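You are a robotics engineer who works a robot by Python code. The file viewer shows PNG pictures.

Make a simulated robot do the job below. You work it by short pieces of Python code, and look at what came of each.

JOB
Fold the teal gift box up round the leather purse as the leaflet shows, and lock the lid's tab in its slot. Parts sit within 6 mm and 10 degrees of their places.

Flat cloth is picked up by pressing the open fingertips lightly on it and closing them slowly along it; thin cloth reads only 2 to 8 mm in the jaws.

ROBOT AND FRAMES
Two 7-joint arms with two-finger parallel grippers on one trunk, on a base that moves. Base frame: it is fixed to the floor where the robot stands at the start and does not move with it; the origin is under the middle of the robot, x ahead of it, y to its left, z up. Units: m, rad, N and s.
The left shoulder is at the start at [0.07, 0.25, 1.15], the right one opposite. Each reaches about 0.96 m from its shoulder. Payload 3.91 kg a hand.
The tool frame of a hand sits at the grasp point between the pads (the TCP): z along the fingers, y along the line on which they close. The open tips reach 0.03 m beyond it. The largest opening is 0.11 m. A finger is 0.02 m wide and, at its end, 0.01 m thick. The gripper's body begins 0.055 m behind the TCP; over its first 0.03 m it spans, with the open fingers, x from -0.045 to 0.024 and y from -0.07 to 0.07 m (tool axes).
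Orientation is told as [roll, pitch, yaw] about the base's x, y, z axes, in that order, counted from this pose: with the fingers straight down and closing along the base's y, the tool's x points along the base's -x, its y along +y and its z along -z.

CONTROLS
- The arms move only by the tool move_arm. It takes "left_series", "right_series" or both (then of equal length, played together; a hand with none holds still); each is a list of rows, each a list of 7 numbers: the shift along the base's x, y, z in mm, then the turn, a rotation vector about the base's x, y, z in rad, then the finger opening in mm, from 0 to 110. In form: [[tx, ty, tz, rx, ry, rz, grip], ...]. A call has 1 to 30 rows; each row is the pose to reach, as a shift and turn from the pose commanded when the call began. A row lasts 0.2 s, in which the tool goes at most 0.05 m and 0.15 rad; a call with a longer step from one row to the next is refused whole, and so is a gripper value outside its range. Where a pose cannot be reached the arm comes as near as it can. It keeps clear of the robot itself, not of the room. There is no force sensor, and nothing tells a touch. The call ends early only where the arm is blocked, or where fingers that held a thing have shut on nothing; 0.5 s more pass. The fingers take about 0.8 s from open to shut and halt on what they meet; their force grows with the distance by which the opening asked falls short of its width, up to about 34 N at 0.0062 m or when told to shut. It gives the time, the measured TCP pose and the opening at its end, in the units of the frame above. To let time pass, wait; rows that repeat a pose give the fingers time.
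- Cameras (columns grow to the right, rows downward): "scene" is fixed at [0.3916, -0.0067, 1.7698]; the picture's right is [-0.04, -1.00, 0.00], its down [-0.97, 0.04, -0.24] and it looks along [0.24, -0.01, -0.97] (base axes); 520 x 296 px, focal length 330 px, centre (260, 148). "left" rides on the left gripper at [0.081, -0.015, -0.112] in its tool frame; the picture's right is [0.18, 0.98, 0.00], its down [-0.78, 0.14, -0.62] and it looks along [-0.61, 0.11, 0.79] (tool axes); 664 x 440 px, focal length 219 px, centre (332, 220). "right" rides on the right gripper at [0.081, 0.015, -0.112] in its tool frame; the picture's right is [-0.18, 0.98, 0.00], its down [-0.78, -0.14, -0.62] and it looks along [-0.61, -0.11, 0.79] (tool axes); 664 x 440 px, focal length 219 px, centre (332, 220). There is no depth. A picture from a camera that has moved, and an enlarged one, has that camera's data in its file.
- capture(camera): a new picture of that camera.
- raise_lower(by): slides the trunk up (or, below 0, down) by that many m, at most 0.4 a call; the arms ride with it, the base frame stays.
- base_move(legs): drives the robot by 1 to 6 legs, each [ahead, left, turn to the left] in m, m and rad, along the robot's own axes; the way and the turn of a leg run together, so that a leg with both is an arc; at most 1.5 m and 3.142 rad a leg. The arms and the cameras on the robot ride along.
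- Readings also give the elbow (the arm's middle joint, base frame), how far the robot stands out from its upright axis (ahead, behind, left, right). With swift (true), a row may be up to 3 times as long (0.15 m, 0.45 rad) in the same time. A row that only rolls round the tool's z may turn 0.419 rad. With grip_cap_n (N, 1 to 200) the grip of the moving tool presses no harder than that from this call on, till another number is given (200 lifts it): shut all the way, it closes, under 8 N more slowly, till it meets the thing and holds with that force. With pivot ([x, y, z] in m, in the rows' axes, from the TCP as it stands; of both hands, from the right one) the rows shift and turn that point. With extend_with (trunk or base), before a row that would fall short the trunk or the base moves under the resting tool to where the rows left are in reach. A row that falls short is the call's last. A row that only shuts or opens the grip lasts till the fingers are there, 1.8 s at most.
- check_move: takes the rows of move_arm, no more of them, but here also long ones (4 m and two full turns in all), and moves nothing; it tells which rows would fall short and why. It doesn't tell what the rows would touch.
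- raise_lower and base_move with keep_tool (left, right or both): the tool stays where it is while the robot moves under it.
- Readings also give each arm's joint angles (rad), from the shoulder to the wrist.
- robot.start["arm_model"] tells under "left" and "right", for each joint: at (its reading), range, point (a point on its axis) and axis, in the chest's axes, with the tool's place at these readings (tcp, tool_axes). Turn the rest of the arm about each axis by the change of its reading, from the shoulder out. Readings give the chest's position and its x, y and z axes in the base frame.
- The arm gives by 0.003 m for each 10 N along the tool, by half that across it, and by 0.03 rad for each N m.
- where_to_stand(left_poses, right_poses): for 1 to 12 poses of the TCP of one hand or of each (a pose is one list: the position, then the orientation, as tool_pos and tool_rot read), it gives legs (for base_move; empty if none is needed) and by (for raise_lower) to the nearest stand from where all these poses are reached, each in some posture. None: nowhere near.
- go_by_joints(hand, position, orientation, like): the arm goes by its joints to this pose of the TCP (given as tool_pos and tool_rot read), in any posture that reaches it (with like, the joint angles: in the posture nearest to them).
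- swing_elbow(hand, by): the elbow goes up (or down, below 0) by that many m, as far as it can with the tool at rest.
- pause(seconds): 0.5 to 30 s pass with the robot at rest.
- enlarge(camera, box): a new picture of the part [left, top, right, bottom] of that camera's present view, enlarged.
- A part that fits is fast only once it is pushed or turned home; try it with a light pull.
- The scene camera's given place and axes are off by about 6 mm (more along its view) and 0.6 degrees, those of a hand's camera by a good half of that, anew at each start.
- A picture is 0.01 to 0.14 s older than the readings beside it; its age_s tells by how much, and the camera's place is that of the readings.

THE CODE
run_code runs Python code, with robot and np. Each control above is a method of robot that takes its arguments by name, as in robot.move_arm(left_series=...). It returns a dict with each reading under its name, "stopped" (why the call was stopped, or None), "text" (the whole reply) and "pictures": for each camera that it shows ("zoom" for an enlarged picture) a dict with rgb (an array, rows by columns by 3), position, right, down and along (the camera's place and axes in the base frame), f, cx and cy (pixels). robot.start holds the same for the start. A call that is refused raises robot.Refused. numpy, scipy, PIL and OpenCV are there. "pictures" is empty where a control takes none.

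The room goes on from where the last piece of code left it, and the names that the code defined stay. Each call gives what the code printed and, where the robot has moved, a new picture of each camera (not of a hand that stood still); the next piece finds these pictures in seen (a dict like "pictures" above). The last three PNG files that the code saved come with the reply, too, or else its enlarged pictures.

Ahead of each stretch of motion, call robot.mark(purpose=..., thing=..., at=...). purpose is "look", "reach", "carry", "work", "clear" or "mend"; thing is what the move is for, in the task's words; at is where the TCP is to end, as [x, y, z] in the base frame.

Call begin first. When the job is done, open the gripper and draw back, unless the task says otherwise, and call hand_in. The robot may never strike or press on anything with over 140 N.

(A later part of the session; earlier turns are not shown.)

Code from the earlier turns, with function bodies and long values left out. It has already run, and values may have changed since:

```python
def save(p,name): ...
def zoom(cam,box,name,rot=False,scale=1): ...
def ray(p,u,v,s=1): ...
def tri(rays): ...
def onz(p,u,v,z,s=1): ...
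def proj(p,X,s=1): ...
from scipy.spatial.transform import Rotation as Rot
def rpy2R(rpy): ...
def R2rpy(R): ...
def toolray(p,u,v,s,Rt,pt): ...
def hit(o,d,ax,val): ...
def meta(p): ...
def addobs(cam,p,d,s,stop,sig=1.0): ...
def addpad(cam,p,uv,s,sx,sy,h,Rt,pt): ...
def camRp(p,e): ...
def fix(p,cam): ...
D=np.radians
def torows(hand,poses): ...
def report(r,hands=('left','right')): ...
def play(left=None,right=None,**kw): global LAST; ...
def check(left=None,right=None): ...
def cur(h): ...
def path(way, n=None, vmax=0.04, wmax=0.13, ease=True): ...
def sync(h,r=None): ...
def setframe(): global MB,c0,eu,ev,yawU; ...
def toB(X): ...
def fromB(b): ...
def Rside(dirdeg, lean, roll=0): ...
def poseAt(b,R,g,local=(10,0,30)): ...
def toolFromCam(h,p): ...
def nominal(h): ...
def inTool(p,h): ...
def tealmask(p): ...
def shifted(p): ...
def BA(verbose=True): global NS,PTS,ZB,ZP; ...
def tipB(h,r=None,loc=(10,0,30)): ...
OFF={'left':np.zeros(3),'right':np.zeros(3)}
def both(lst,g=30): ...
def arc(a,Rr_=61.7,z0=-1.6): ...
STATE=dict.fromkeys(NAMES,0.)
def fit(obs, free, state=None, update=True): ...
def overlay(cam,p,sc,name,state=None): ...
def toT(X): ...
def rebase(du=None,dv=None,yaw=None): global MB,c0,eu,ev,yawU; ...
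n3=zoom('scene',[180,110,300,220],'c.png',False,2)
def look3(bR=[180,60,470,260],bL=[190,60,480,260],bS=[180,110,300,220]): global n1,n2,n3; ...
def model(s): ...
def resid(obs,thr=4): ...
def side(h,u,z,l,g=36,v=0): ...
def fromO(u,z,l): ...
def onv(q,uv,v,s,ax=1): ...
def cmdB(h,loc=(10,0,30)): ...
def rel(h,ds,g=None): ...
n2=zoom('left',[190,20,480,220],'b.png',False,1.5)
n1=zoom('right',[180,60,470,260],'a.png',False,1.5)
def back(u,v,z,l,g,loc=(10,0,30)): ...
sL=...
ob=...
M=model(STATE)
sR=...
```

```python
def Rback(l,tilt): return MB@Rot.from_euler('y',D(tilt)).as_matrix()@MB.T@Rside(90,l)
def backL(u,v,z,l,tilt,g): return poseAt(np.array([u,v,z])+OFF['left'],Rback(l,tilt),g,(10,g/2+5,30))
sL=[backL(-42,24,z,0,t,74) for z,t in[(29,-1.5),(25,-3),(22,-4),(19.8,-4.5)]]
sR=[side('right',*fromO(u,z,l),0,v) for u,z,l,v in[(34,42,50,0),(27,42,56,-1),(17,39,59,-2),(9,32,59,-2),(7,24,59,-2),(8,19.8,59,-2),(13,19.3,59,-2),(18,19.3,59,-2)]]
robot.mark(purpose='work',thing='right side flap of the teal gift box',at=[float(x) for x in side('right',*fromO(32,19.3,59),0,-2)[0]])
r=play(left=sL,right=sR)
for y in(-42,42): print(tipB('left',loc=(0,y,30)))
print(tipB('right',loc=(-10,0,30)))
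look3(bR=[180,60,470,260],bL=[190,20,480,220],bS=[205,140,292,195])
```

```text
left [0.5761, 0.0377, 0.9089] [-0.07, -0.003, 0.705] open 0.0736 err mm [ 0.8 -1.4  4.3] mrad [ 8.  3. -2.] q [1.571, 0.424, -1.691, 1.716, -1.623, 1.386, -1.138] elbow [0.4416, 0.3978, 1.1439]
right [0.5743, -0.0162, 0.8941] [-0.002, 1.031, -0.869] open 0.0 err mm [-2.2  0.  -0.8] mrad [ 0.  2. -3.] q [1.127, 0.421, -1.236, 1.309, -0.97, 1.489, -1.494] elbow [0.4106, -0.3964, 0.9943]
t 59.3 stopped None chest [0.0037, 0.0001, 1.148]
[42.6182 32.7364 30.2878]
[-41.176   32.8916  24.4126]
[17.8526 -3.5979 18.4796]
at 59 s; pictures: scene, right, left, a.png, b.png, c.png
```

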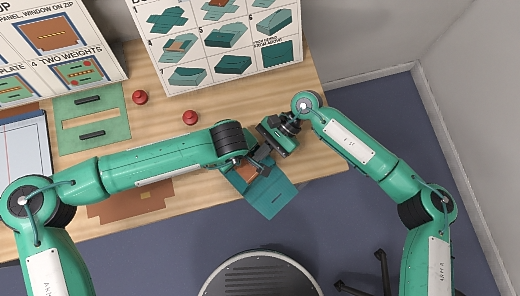

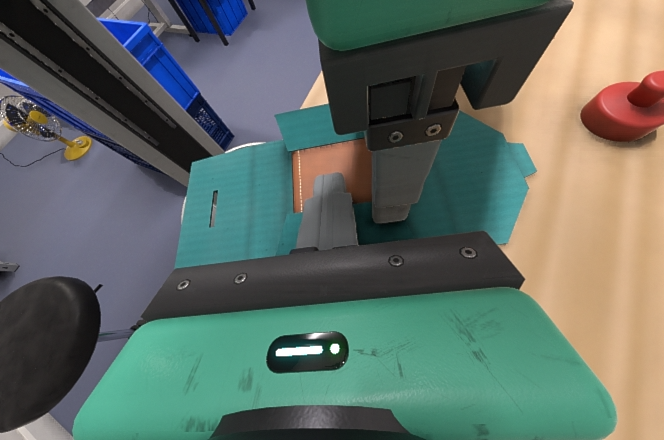

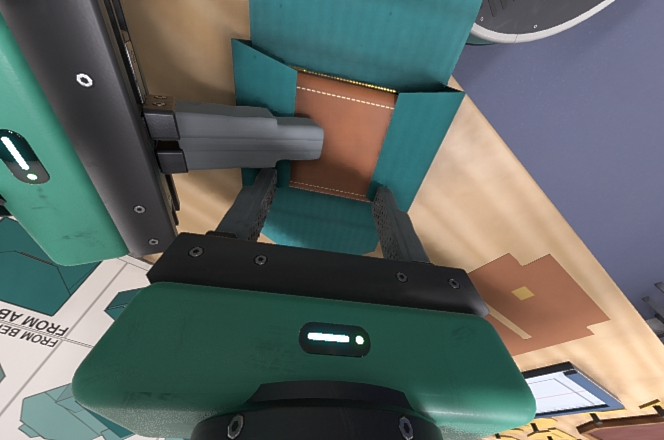

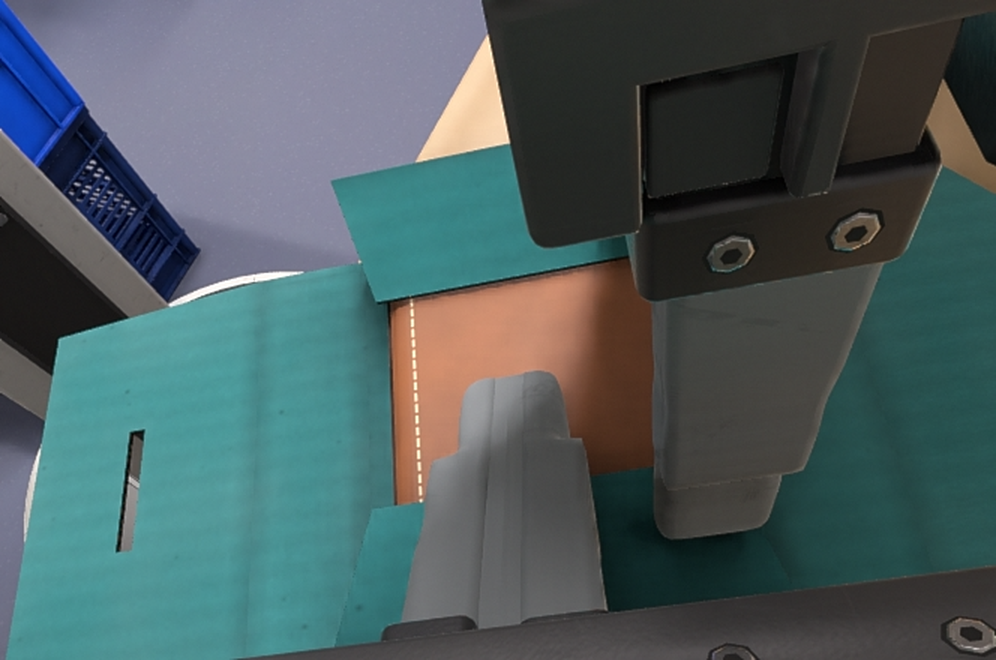

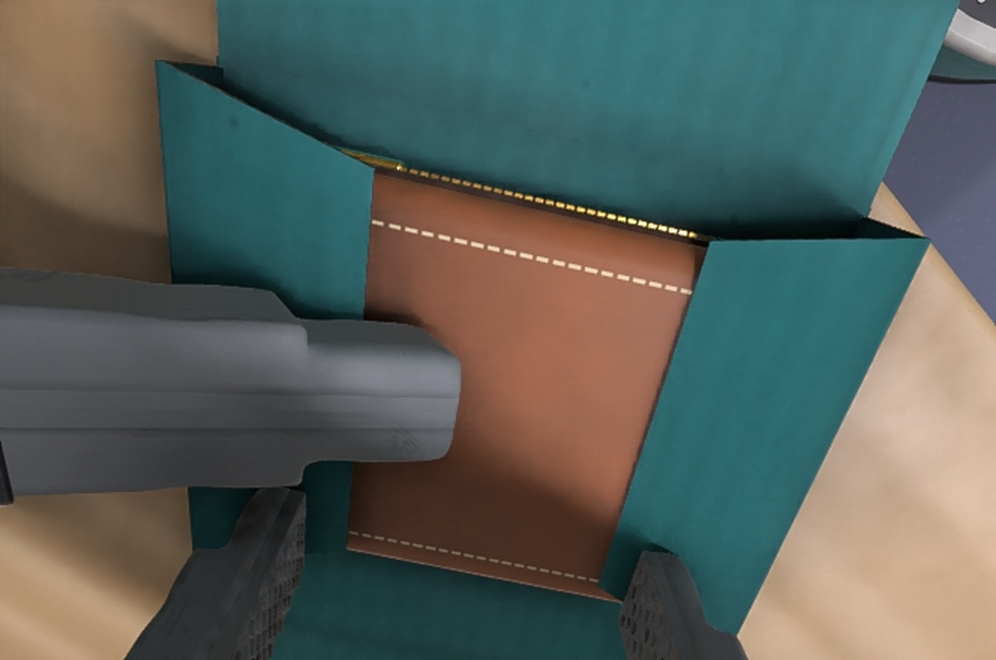

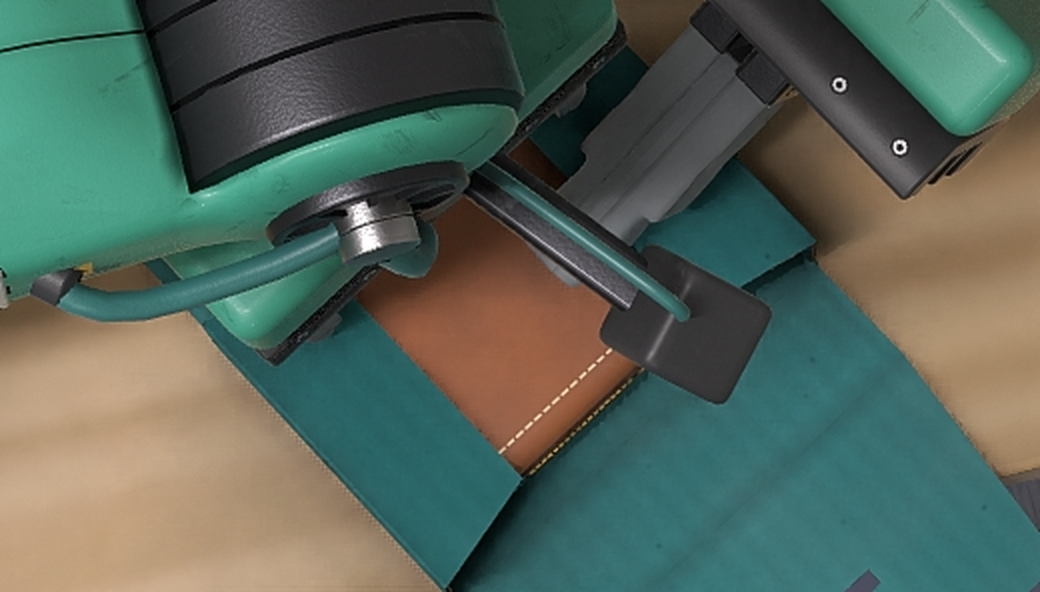

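```python
STATE.update(L1=90,L2=105,R1=95,R2=95)
ob=[('right',n1,1.5,{'L2f':(375,303),'L1f':(331,182),'Fsbl':(130,432),'F2l':(58,338),'Fsar':(132,550),'R2f':(372,508)}),
     ('left',n2,1.5,{'L2b':(597,586),'L2f':(708,241),'L1f':(929,238),'L0f':(862,218),'R2f':(374,168),'R2b':(347,551),'R1f':(157,60),'R0f':(222,66)}),
    ('scene',n3,2,{'R0f':(814,262),'L2f':(522,479),'L1f':(449,586),'R1f':(815,244)})]
fit(ob,['du','dv','yaw','L1','L2','R1','R2']);rebase()
M=model(STATE)
for k in ['R1b','R2b','L1b','L2b']: print(k,M[k])
```

```text
{'du': (-0.1, 0.6), 'dv': (0.5, 0.5), 'yaw': (0.2, 0.1), 'L1': (91.3, 0.9), 'L2': (106.5, 1.7), 'R1': (93.3, 1.0), 'R2': (93.3, 1.5)} rms 0.7 max 3.6
box [0.5524 0.0158 0.8516] 40.640641005894004 [ 0.1421 75.4967 -0.0075]
R1b [62.6315 45.3    29.3526]
R2b [28.851 37.3   25.496]
L1b [-63.6394  45.3     29.3926]
L2b [-31.2582  37.3     19.0262]
at 59 s; pictures: none, as the robot has not moved
```

```python
sR=[side('right',*fromO(u,z,l),0,v) for u,z,l,v in[(22,19.6,59,-2),(26,19.6,59,-2),(29,19.6,59,-2)]]
sL=[cur('left')]*2+[backL(-42,24,z,0,t,74) for z,t in[(20.3,-2.5),(20.8,-1),(21,0)]]
r=play(left=sL,right=sR)
OFF['right']=np.array([0,0,0.])
def front(v,z,l,g=44,u=0): return poseAt(np.array([u,v,z])+OFF['right'],Rside(-90,l),g)
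def frontO(v,z,l,g=44,u=0): return poseAt(np.array([u,v,z])+OFF['right'],Rside(-90,l),g,(-10,0,30))
sR=path([cur('right'),side('right',*fromO(30,38,59),0,-4),poseAt([45,-45,58],Rside(-20,55),10),poseAt([25,-135,38],Rside(-65,50),36),front(-163,10,48),front(-143,-10,48)],vmax=0.03)
print(len(sR));check(right=sR)
robot.mark(purpose='reach',thing='slotted front flap of the teal gift box',at=[float(x) for x in sR[-1][0]])
r=play(right=sR)
for y in(-42,42): print(tipB('left',loc=(0,y,30)))
print(tipB('right'))
look3(bR=[180,40,470,240],bL=[190,20,480,220])
```

```text
left [0.5772, 0.0365, 0.9062] [0.007, -0.002, 0.707] open 0.0737 err mm [ 0.1 -1.2  3.6] mrad [ 7.  3. -2.] q [1.574, 0.384, -1.703, 1.662, -1.583, 1.445, -1.157] elbow [0.449, 0.3819, 1.1415]
right [0.583, -0.0254, 0.8923] [-0.002, 1.031, -0.871] open 0.0 err mm [-1.  -1.3 -2.9] mrad [ 0.  2. -8.] q [1.143, 0.426, -1.25, 1.283, -0.953, 1.501, -1.518] elbow [0.4105, -0.3967, 0.9982]
t 60.7 stopped None chest [0.004, -0.0001, 1.1477]
15
every row is in reach
right [0.4218, -0.095, 0.8547] [0.003, 0.835, -2.433] open 0.0448 err mm [-0.1  1.2  0.4] mrad [-3.  1. -3.] q [0.719, 0.895, -1.3, 2.456, -2.822, 1.091, 0.857] elbow [0.2505, -0.5485, 0.9536]
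t 65.1 stopped None chest [0.0042, -0.0012, 1.1476]
[42.3763 32.17   24.2836]
[-41.6214  32.3619  24.8716]
[  -0.8842 -142.3404   -9.6457]
at 65 s; pictures: scene, right, left, a.png, b.png, c.png
```

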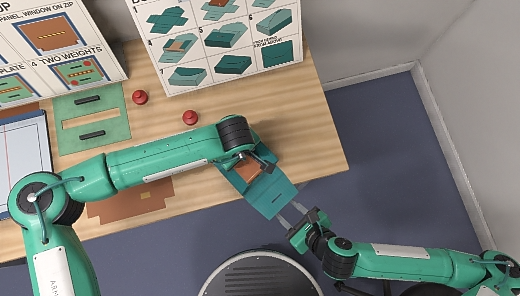

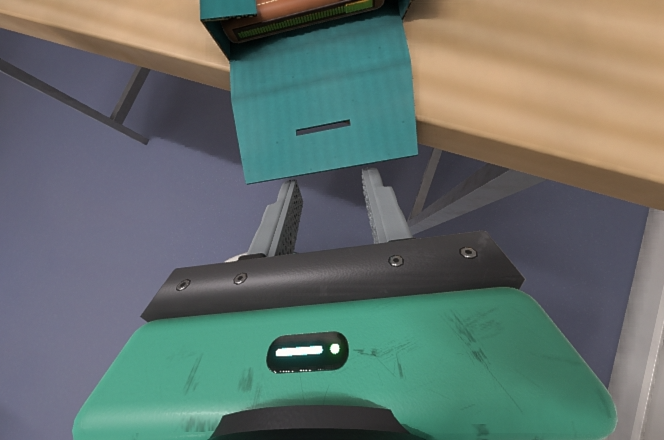

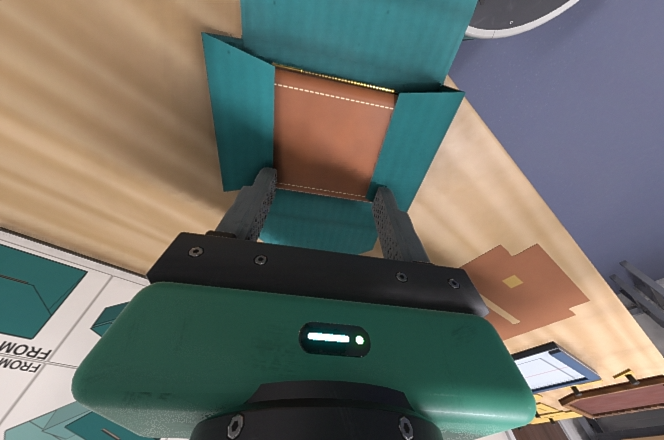

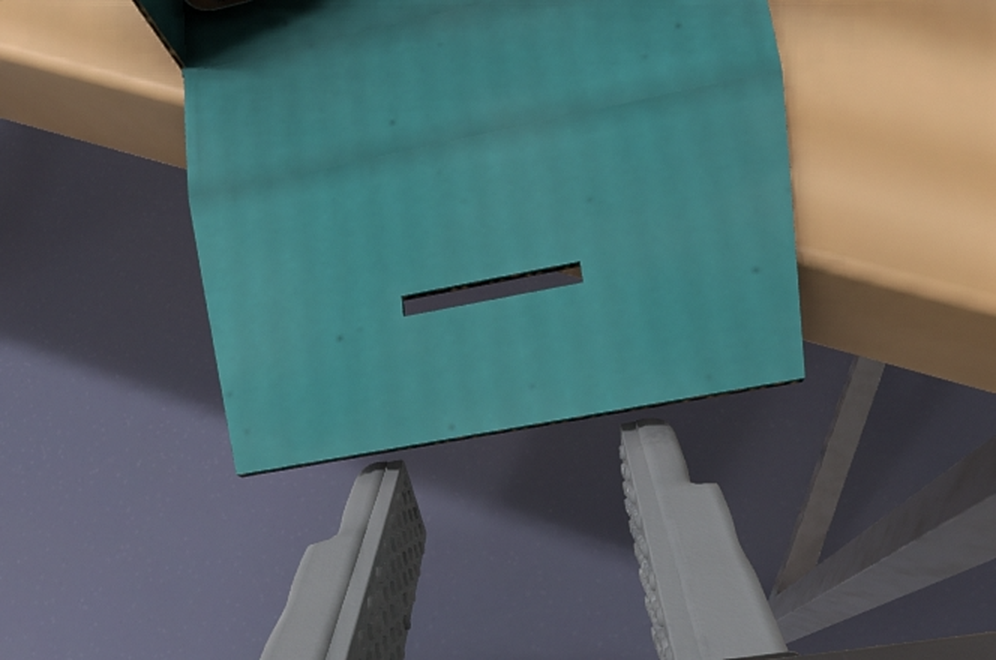

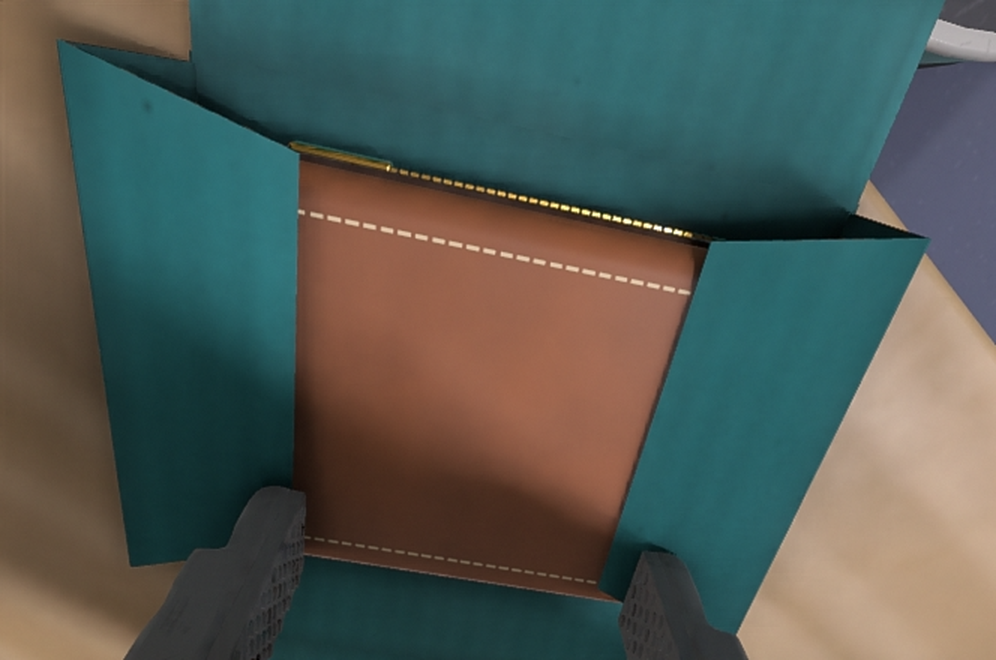

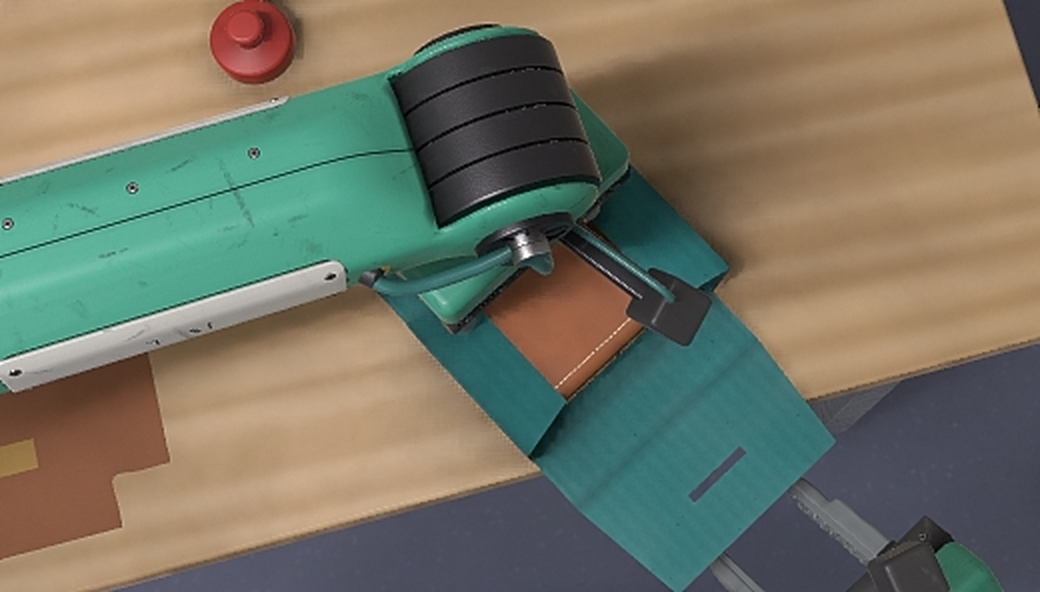

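```python
STATE.update(R1=75,R2=120)
ob=[('right',n1,1.5,{'F2l':(236,474),'F2r':(804,378),'Fsal':(401,296),'Fsbr':(583,281),'L0f':(183,68)}),
     ('left',n2,1.5,{'L2b':(596,586),'L2f':(710,242),'L1f':(928,238),'L0f':(851,213),'R2f':(300,154),'R1f':(58,39),'R1b':(131,567),'R0f':(192,60)}),
    ('scene',n3,2,{'F2r':(836,440),'L2f':(566,400),'R1f':(728,269)})]
fit(ob,['du','dv','yaw','L1','L2','R1','R2']);rebase()
M=model(STATE)
for k in ['R1b','R2b','L1b','L2b']: print(k,M[k])
q=fix(n2,'left')
for uv in[(305,213),(685,292),(310,539),(590,581)]: print('stitch',toB(onz(q,*uv,ZB+.0183,1.5)))
sF=[front(v,z,l) for v,z,l in[(-134,-4,48),(-128,9,48),(-124,24,48),(-119,36,48),(-112,48,49),(-103,58,50),(-92,66,51),(-80,72,52),(-67,75,54),(-54,75,56),(-41,74,58),(-29,71,60)]]
sF2=[front(-17,68,62),frontO(-19,49,62),frontO(-14,42,62),frontO(-14,35,62),frontO(-25,31,62)]
check(right=sF+sF2)
```

```text
{'du': (0.6, 0.7), 'dv': (-0.2, 0.6), 'yaw': (-0.1, 0.1), 'L1': (89.4, 1.4), 'L2': (109.1, 2.1), 'R1': (71.5, 1.4), 'R2': (117.0, 6.0)} rms 0.58 max 2.7
box [0.5527 0.0152 0.8516] 40.54541462792977 [ 0.8106 75.593  -0.0075]
R1b [73.6061 45.3    27.8883]
R2b [39.9811 37.3    22.8527]
L1b [-64.5826  45.3     29.3986]
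L2b [-32.3579  37.3     18.5557]
stitch [ 39.7513 -28.2131  18.3075]
stitch [-30.4397 -28.4178  18.3075]
stitch [36.6994 36.8374 18.3075]
stitch [-30.0366  36.1229  18.3075]
every row is in reach
at 65 s; pictures: scene
```

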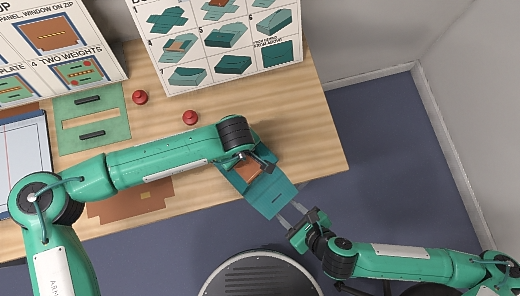

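```python
# outer face of the hand's left finger is at u-32
robot.mark(purpose='mend',thing='right side wall of the teal gift box',at=[float(x) for x in front(-18,27,48,44,97)[0]])
sR=path([cur('right'),front(-158,10,48,44,25),front(-125,28,48,44,80),front(-70,28,48,44,112),front(-22,27,48,44,113)],vmax=0.04)+[front(-18,27,48,44,u) for u in(108,103,99,97)]
r=play(right=sR)
print(tipB('right',loc=(10,-32,30)),tipB('right',loc=(10,32,30)))
look3(bR=[120,60,410,260],bL=[160,10,480,220],bS=[205,140,292,195])
```

```text
right [0.5794, -0.0909, 0.8922] [0.008, 0.836, -2.438] open 0.0435 err mm [-0.6 -1.8  0.9] mrad [ -5.  -2. -10.] q [0.99, 0.785, -1.243, 2.086, -2.435, 0.962, 0.634] elbow [0.3213, -0.518, 0.9923]
t 67.5 stopped None chest [0.0046, -0.0014, 1.1476]
[ 66.3475 -19.3543  27.7122] [130.3434 -19.9939  28.0555]
at 68 s; pictures: scene, right, a.png, b.png, c.png
```

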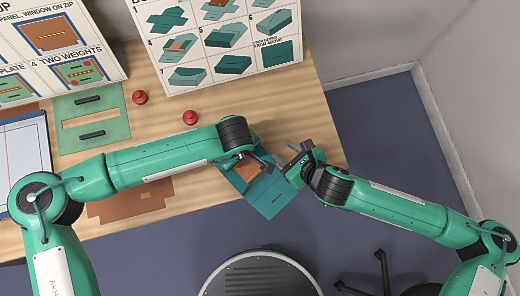

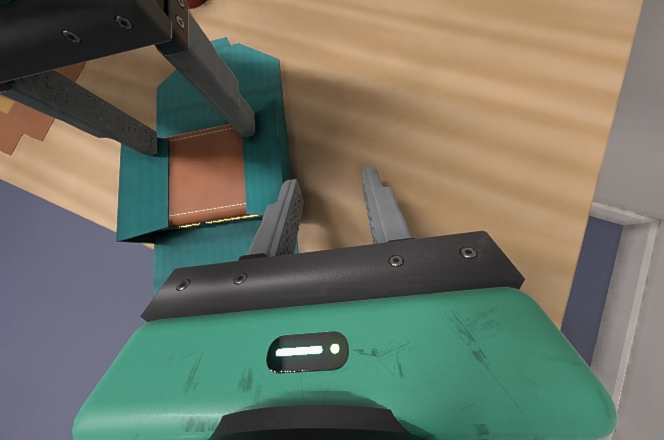

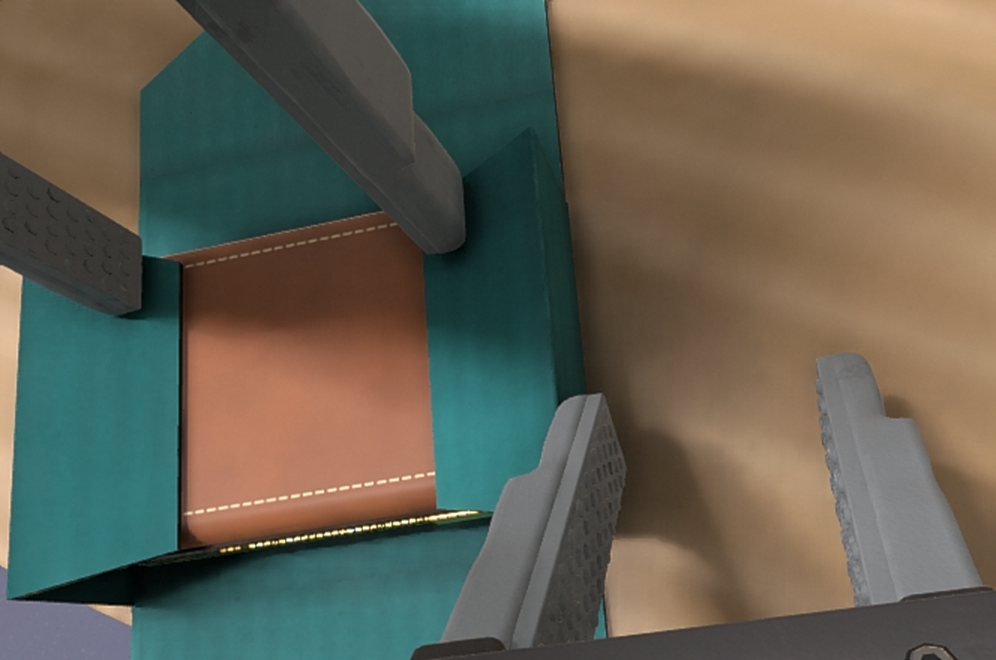

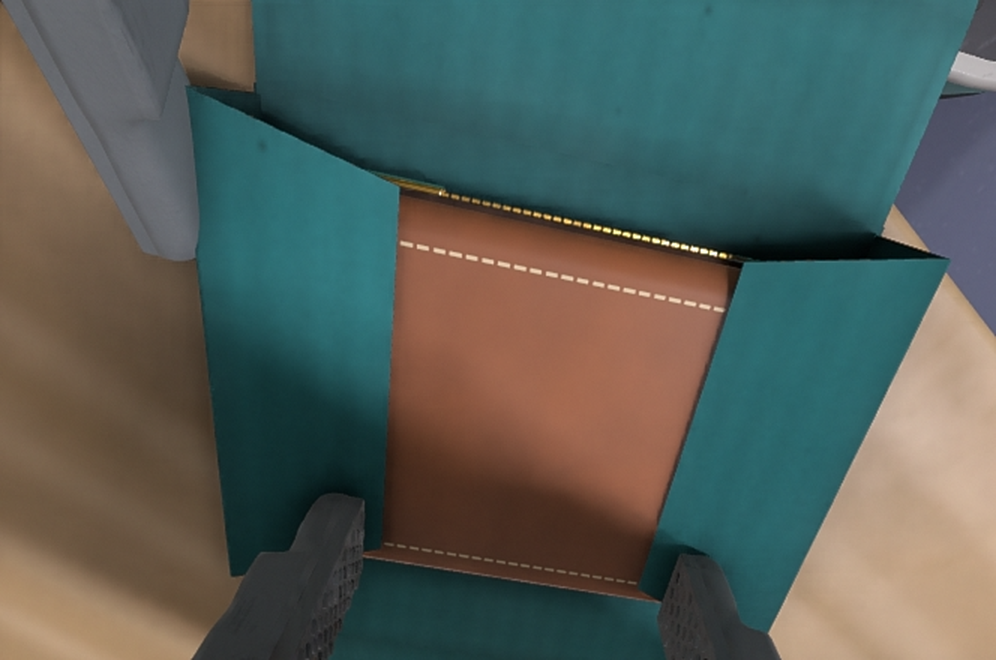

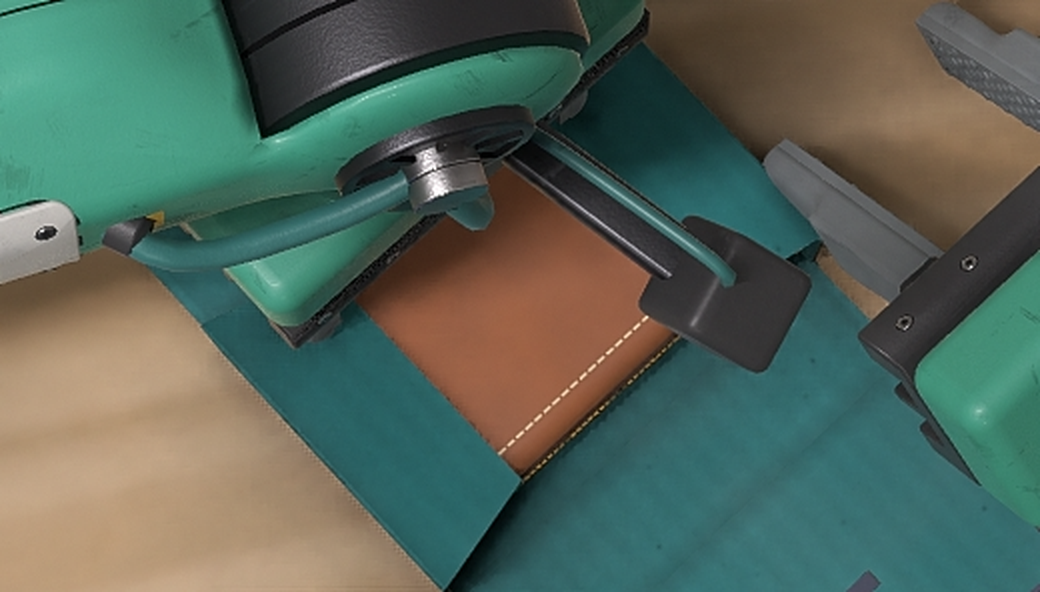

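```python
sR=path([cur('right'),front(-30,28,48,44,103),front(-75,28,48,44,95),front(-130,24,48,44,55),front(-160,8,48,44,12),front(-141,-10,48,44,0)],vmax=0.04)
sL=[backL(-42,24,z,0,0,74) for z in(22,25,27.5,28.5)]
robot.mark(purpose='reach',thing='slotted front flap of the teal gift box',at=[float(x) for x in sR[-1][0]])
r=play(right=sR,left=sL)
for y in(-42,42): print(tipB('left',loc=(0,y,30)))
print(tipB('right'))
n2=zoom('left',[160,10,480,220],'b.png',False,1.5)
```

```text
left [0.5784, 0.036, 0.9099] [-0.002, 0.0, 0.706] open 0.0738 err mm [ 1.  -1.  -0.2] mrad [-2. -1. -2.] q [1.58, 0.386, -1.696, 1.66, -1.58, 1.445, -1.161] elbow [0.4452, 0.3819, 1.1487]
right [0.421, -0.0943, 0.8532] [0.007, 0.835, -2.432] open 0.0443 err mm [-2.5  1.  -1.1] mrad [-5. -1. -3.] q [0.726, 0.892, -1.311, 2.454, -2.831, 1.091, 0.866] elbow [0.2547, -0.5478, 0.9506]
t 69.5 stopped None chest [0.0045, -0.0014, 1.1474]
[42.9676 33.0265 28.3606]
[-41.0321  33.1652  28.1926]
[  -2.2427 -142.262   -11.1453]
at 69 s; pictures: scene, right, left, b.png
```

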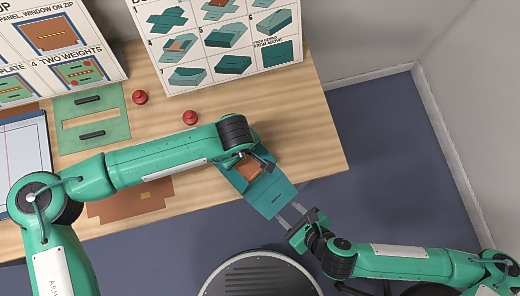

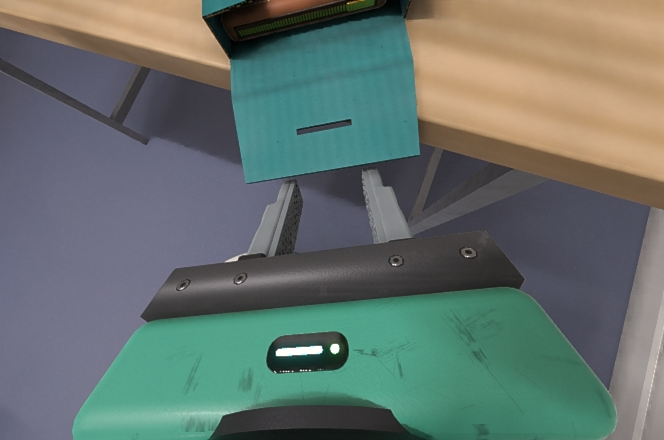

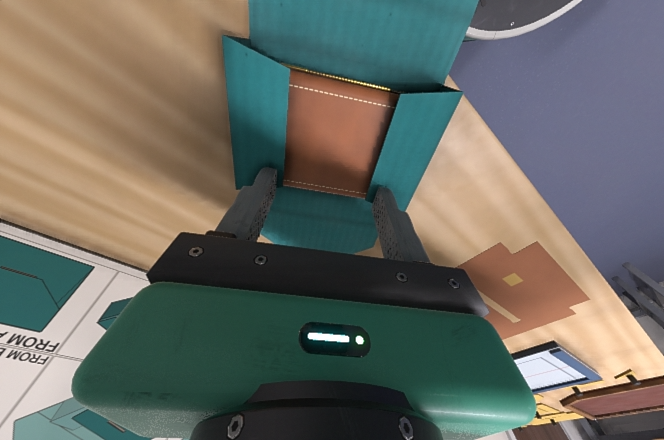

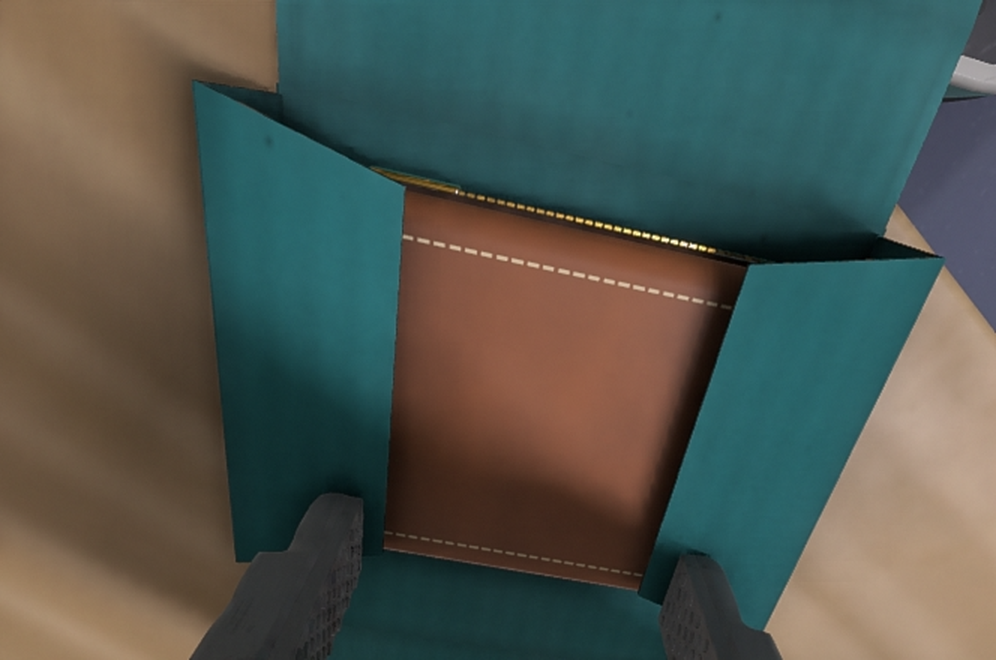

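```python
ob=[('left',n2,1.5,{'L2b':(638,594),'L2f':(749,266),'L1f':(943,257),'L0f':(879,236),'R2f':(406,187),'R2b':(384,556),'R1f':(193,81),'R1b':(236,563),'R0f':(281,93)})]
STATE.update(R1=90,R2=95,L2=95);fit(ob,['du','dv','L1','L2','R1','R2']);STATE.update(du=0.,dv=0.)
sL=[backL(-42,24,z,0,t,74) for z,t in[(24,-2.5),(20.5,-4.3)]]
sF=[front(v,z,l) for v,z,l in[(-137,-7,48),(-132,0,48),(-128,11,48),(-124,24,48),(-119,36,48),(-112,48,49),(-103,58,50),(-92,66,51),(-80,72,52),(-67,75,54),(-54,75,56),(-43,74,58)]]
robot.mark(purpose='work',thing='front wall and slotted flap of the teal gift box',at=[float(x) for x in frontO(-25,31,62)[0]])
r=play(right=sF,left=sL)
print(tipB('right'))
look3(bR=[180,60,470,260],bL=[160,0,480,210],bS=[205,145,312,205])
```

```text
{'du': (-1.5, 1.4), 'dv': (0.5, 1.1), 'L1': (92.4, 2.2), 'L2': (91.3, 3.0), 'R1': (81.2, 2.0), 'R2': (100.8, 2.6)} rms 0.89 max 3.3
left [0.5779, 0.0395, 0.9094] [-0.067, -0.002, 0.705] open 0.0737 err mm [2.  0.7 4.2] mrad [ 7.  4. -3.] q [1.569, 0.421, -1.689, 1.705, -1.621, 1.389, -1.145] elbow [0.4442, 0.3943, 1.1472]
right [0.4943, -0.0326, 0.9336] [0.007, 1.012, -2.428] open 0.0443 err mm [-2.3  0.2  0.6] mrad [-3. -2.  0.] q [0.883, 0.702, -1.218, 2.337, -2.765, 1.101, 0.859] elbow [0.3204, -0.4959, 0.9509]
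t 72.4 stopped None chest [0.0043, -0.001, 1.1472]
[ -1.6057 -44.6658  74.5509]
at 72 s; pictures: scene, right, left, a.png, b.png, c.png
```

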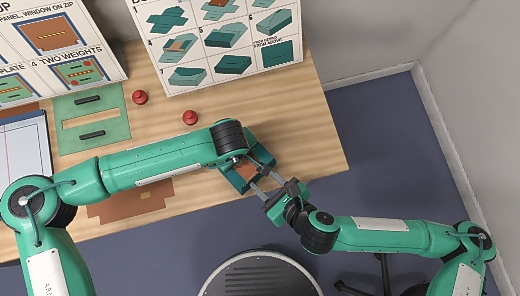

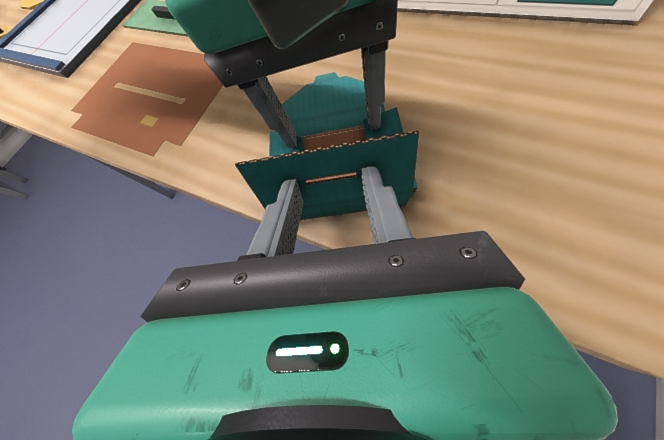

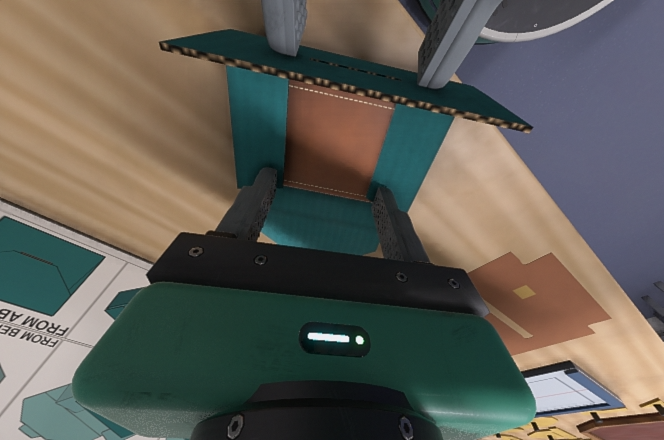

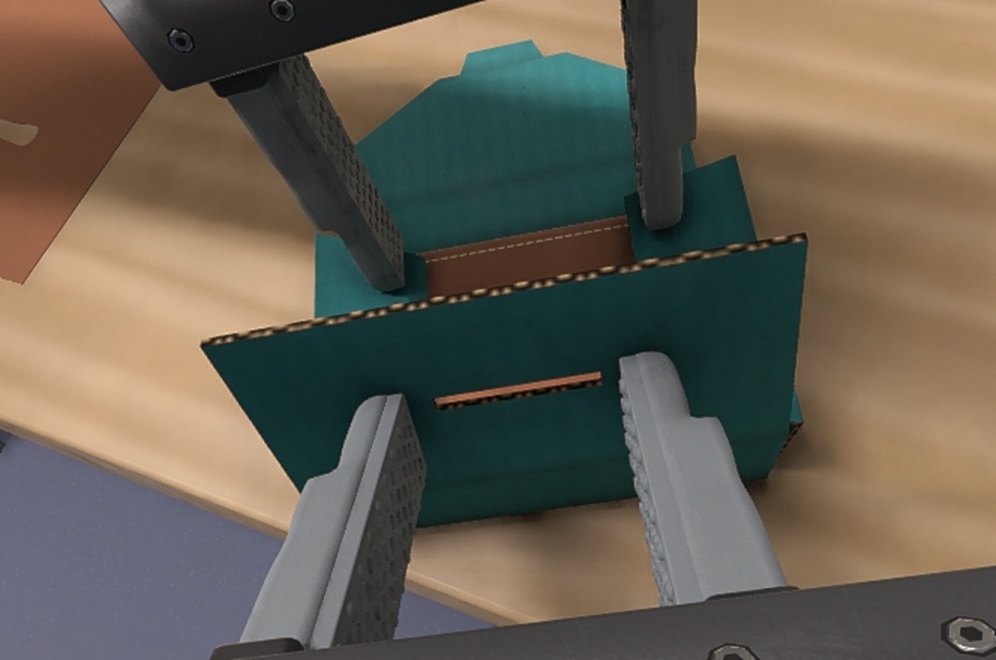

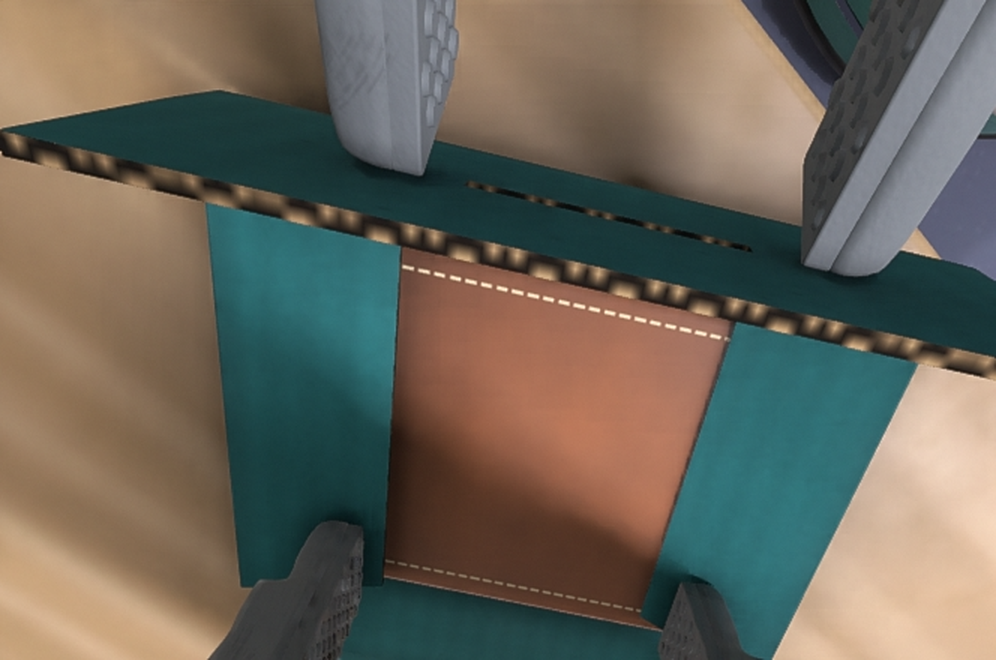

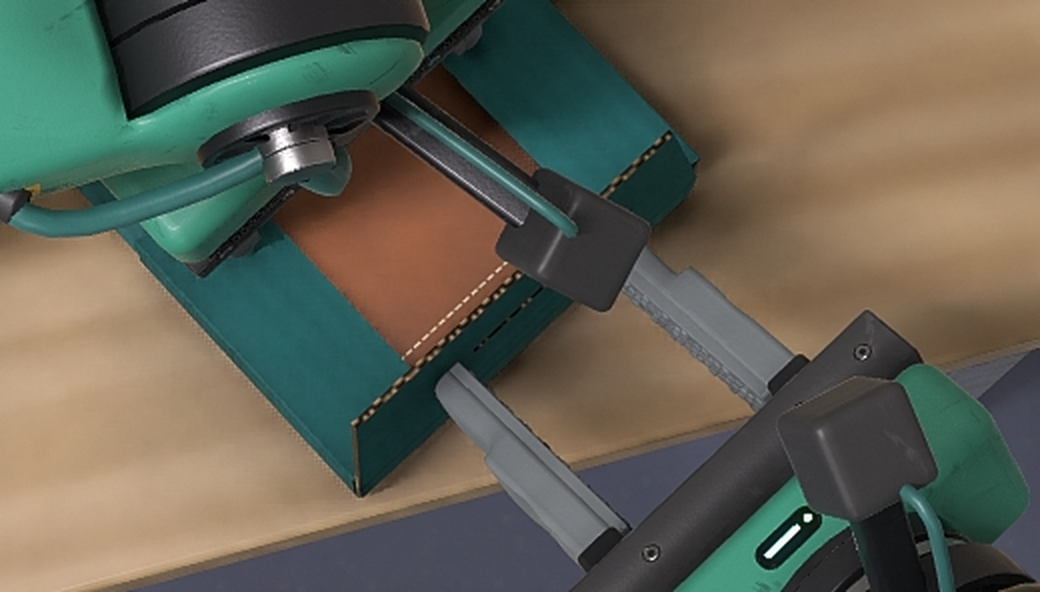

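```python
sF2=[front(-34,73,60),front(-25,71,61),front(-16,68,62),frontO(-19,48,62),frontO(-16,43,62)]
r=play(right=sF2)
print(tipB('right',loc=(-10,0,30)))
look3(bR=[180,60,470,260],bL=[160,0,480,210],bS=[205,145,312,205])
```

```text
right [0.5216, -0.0087, 0.9168] [0.0, 1.08, -2.431] open 0.0443 err mm [-2.3  0.7 -0.7] mrad [-1.  2.  3.] q [0.794, 0.627, -1.171, 2.232, -2.854, 1.012, 0.805] elbow [0.3149, -0.4699, 0.9179]
t 73.8 stopped None chest [0.0041, -0.001, 1.1473]
[ -2.112  -17.3778  42.2172]
at 74 s; pictures: scene, right, a.png, b.png, c.png
```

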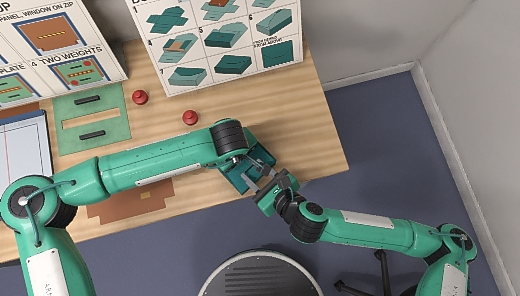

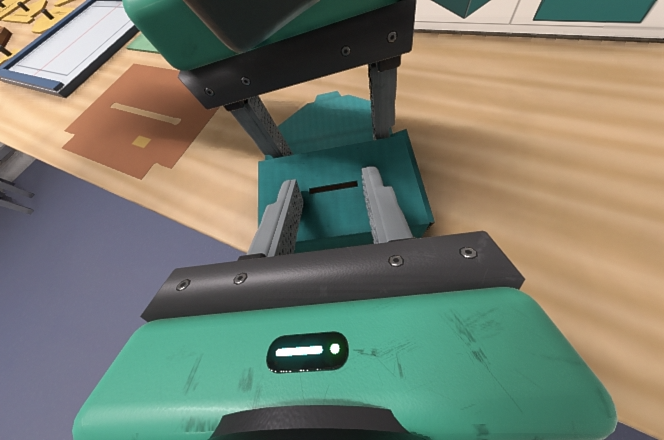

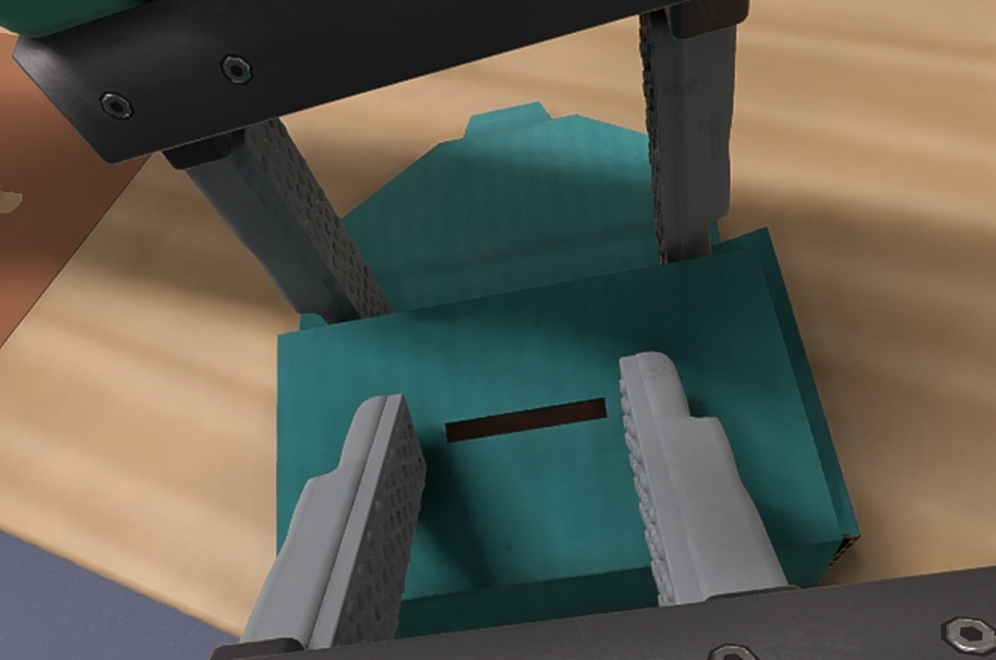

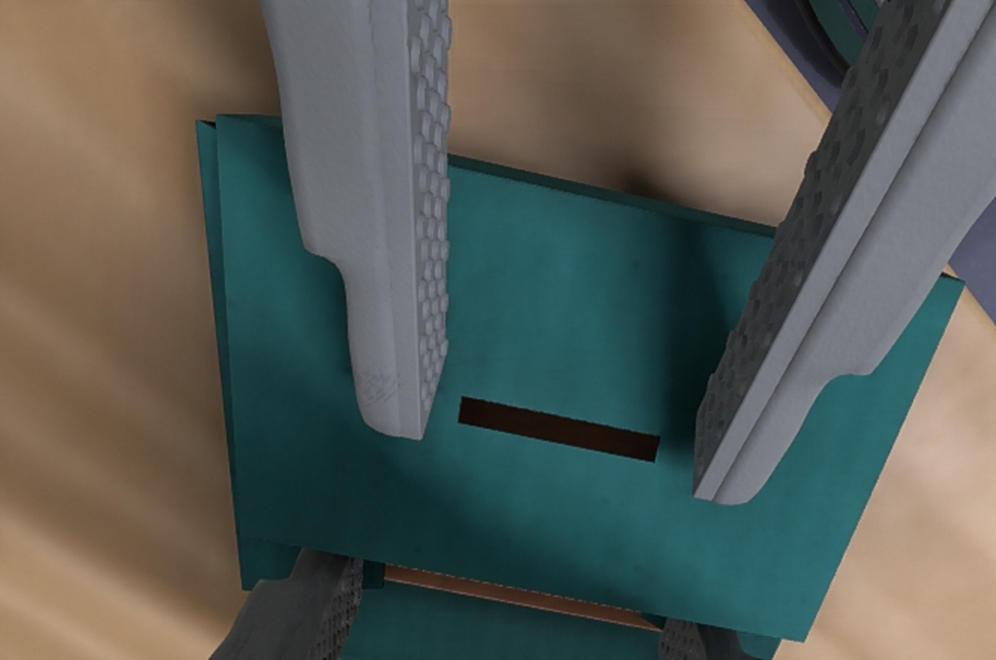

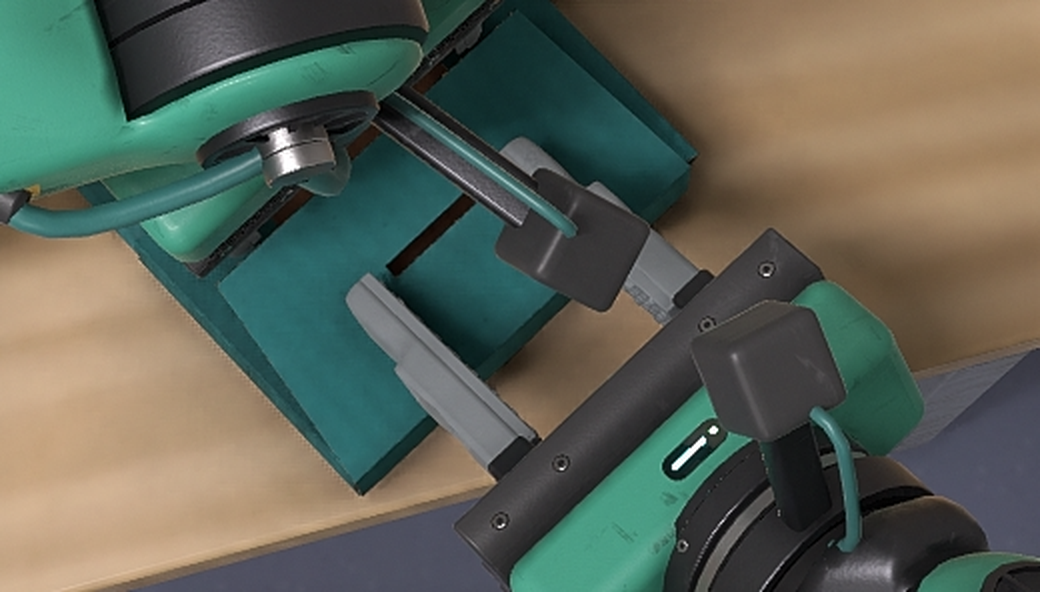

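```python
OFF['right']=np.array([1.5,1.0,0.])
sR=[frontO(v,z,l,g) for v,z,l,g in[(-19,38.5,62,54),(-23,35,61,64),(-27,33,60,70),(-29,31.5,60,70),(-29,30,60,70),(-29,29.3,60,70)]]
sL=[cur('left')]*2+[backL(-42,v,z,0,t,74) for v,z,t in[(24,22,-4),(25.5,25.5,-2.5),(27,28.5,-1),(28,31,0)]]
r=play(right=sR,left=sL)
OFF['left']=np.array([-0.3,-0.5,0])
sL=path([cur('left'),back(0,45,42,0,72),back(0,110,34,0,52),back(0,142.5,9,0,46)],vmax=0.03)
robot.mark(purpose='reach',thing="lid's tab",at=[float(x) for x in back(0,141.5,-2.4,0,46)[0]])
r=play(left=sL)
print(tipB('left'),tipB('right',loc=(-10,0,30)))
look3(bR=[180,60,470,260],bL=[190,30,480,230],bS=[205,145,312,205])
```

```text
left [0.5823, 0.0392, 0.9117] [-0.002, 0.006, 0.707] open 0.0738 err mm [ 1.8 -0.4 -0.9] mrad [-5.  3. -1.] q [1.578, 0.393, -1.691, 1.655, -1.573, 1.447, -1.176] elbow [0.4469, 0.3862, 1.1472]
right [0.5144, -0.0168, 0.9061] [0.001, 1.055, -2.435] open 0.0694 err mm [-2.   1.   1.5] mrad [ 5. -6. -2.] q [0.744, 0.634, -1.141, 2.25, -2.848, 1.035, 0.771] elbow [0.3048, -0.471, 0.9116]
t 75.6 stopped None chest [0.0044, -0.0008, 1.1479]
left [0.669, 0.1148, 0.8905] [-0.002, 0.007, 0.704] open 0.0469 err mm [ 1.   0.6 -0.1] mrad [-6.  4. -4.] q [1.538, 0.445, -1.691, 1.401, -1.574, 1.428, -1.478] elbow [0.4396, 0.4033, 1.1318]
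t 77.2 stopped None chest [0.0045, -0.0007, 1.1479]
[ -0.0544 142.9561   8.9474] [  0.1191 -28.7161  30.9808]
at 77 s; pictures: scene, right, left, a.png, b.png, c.png
```

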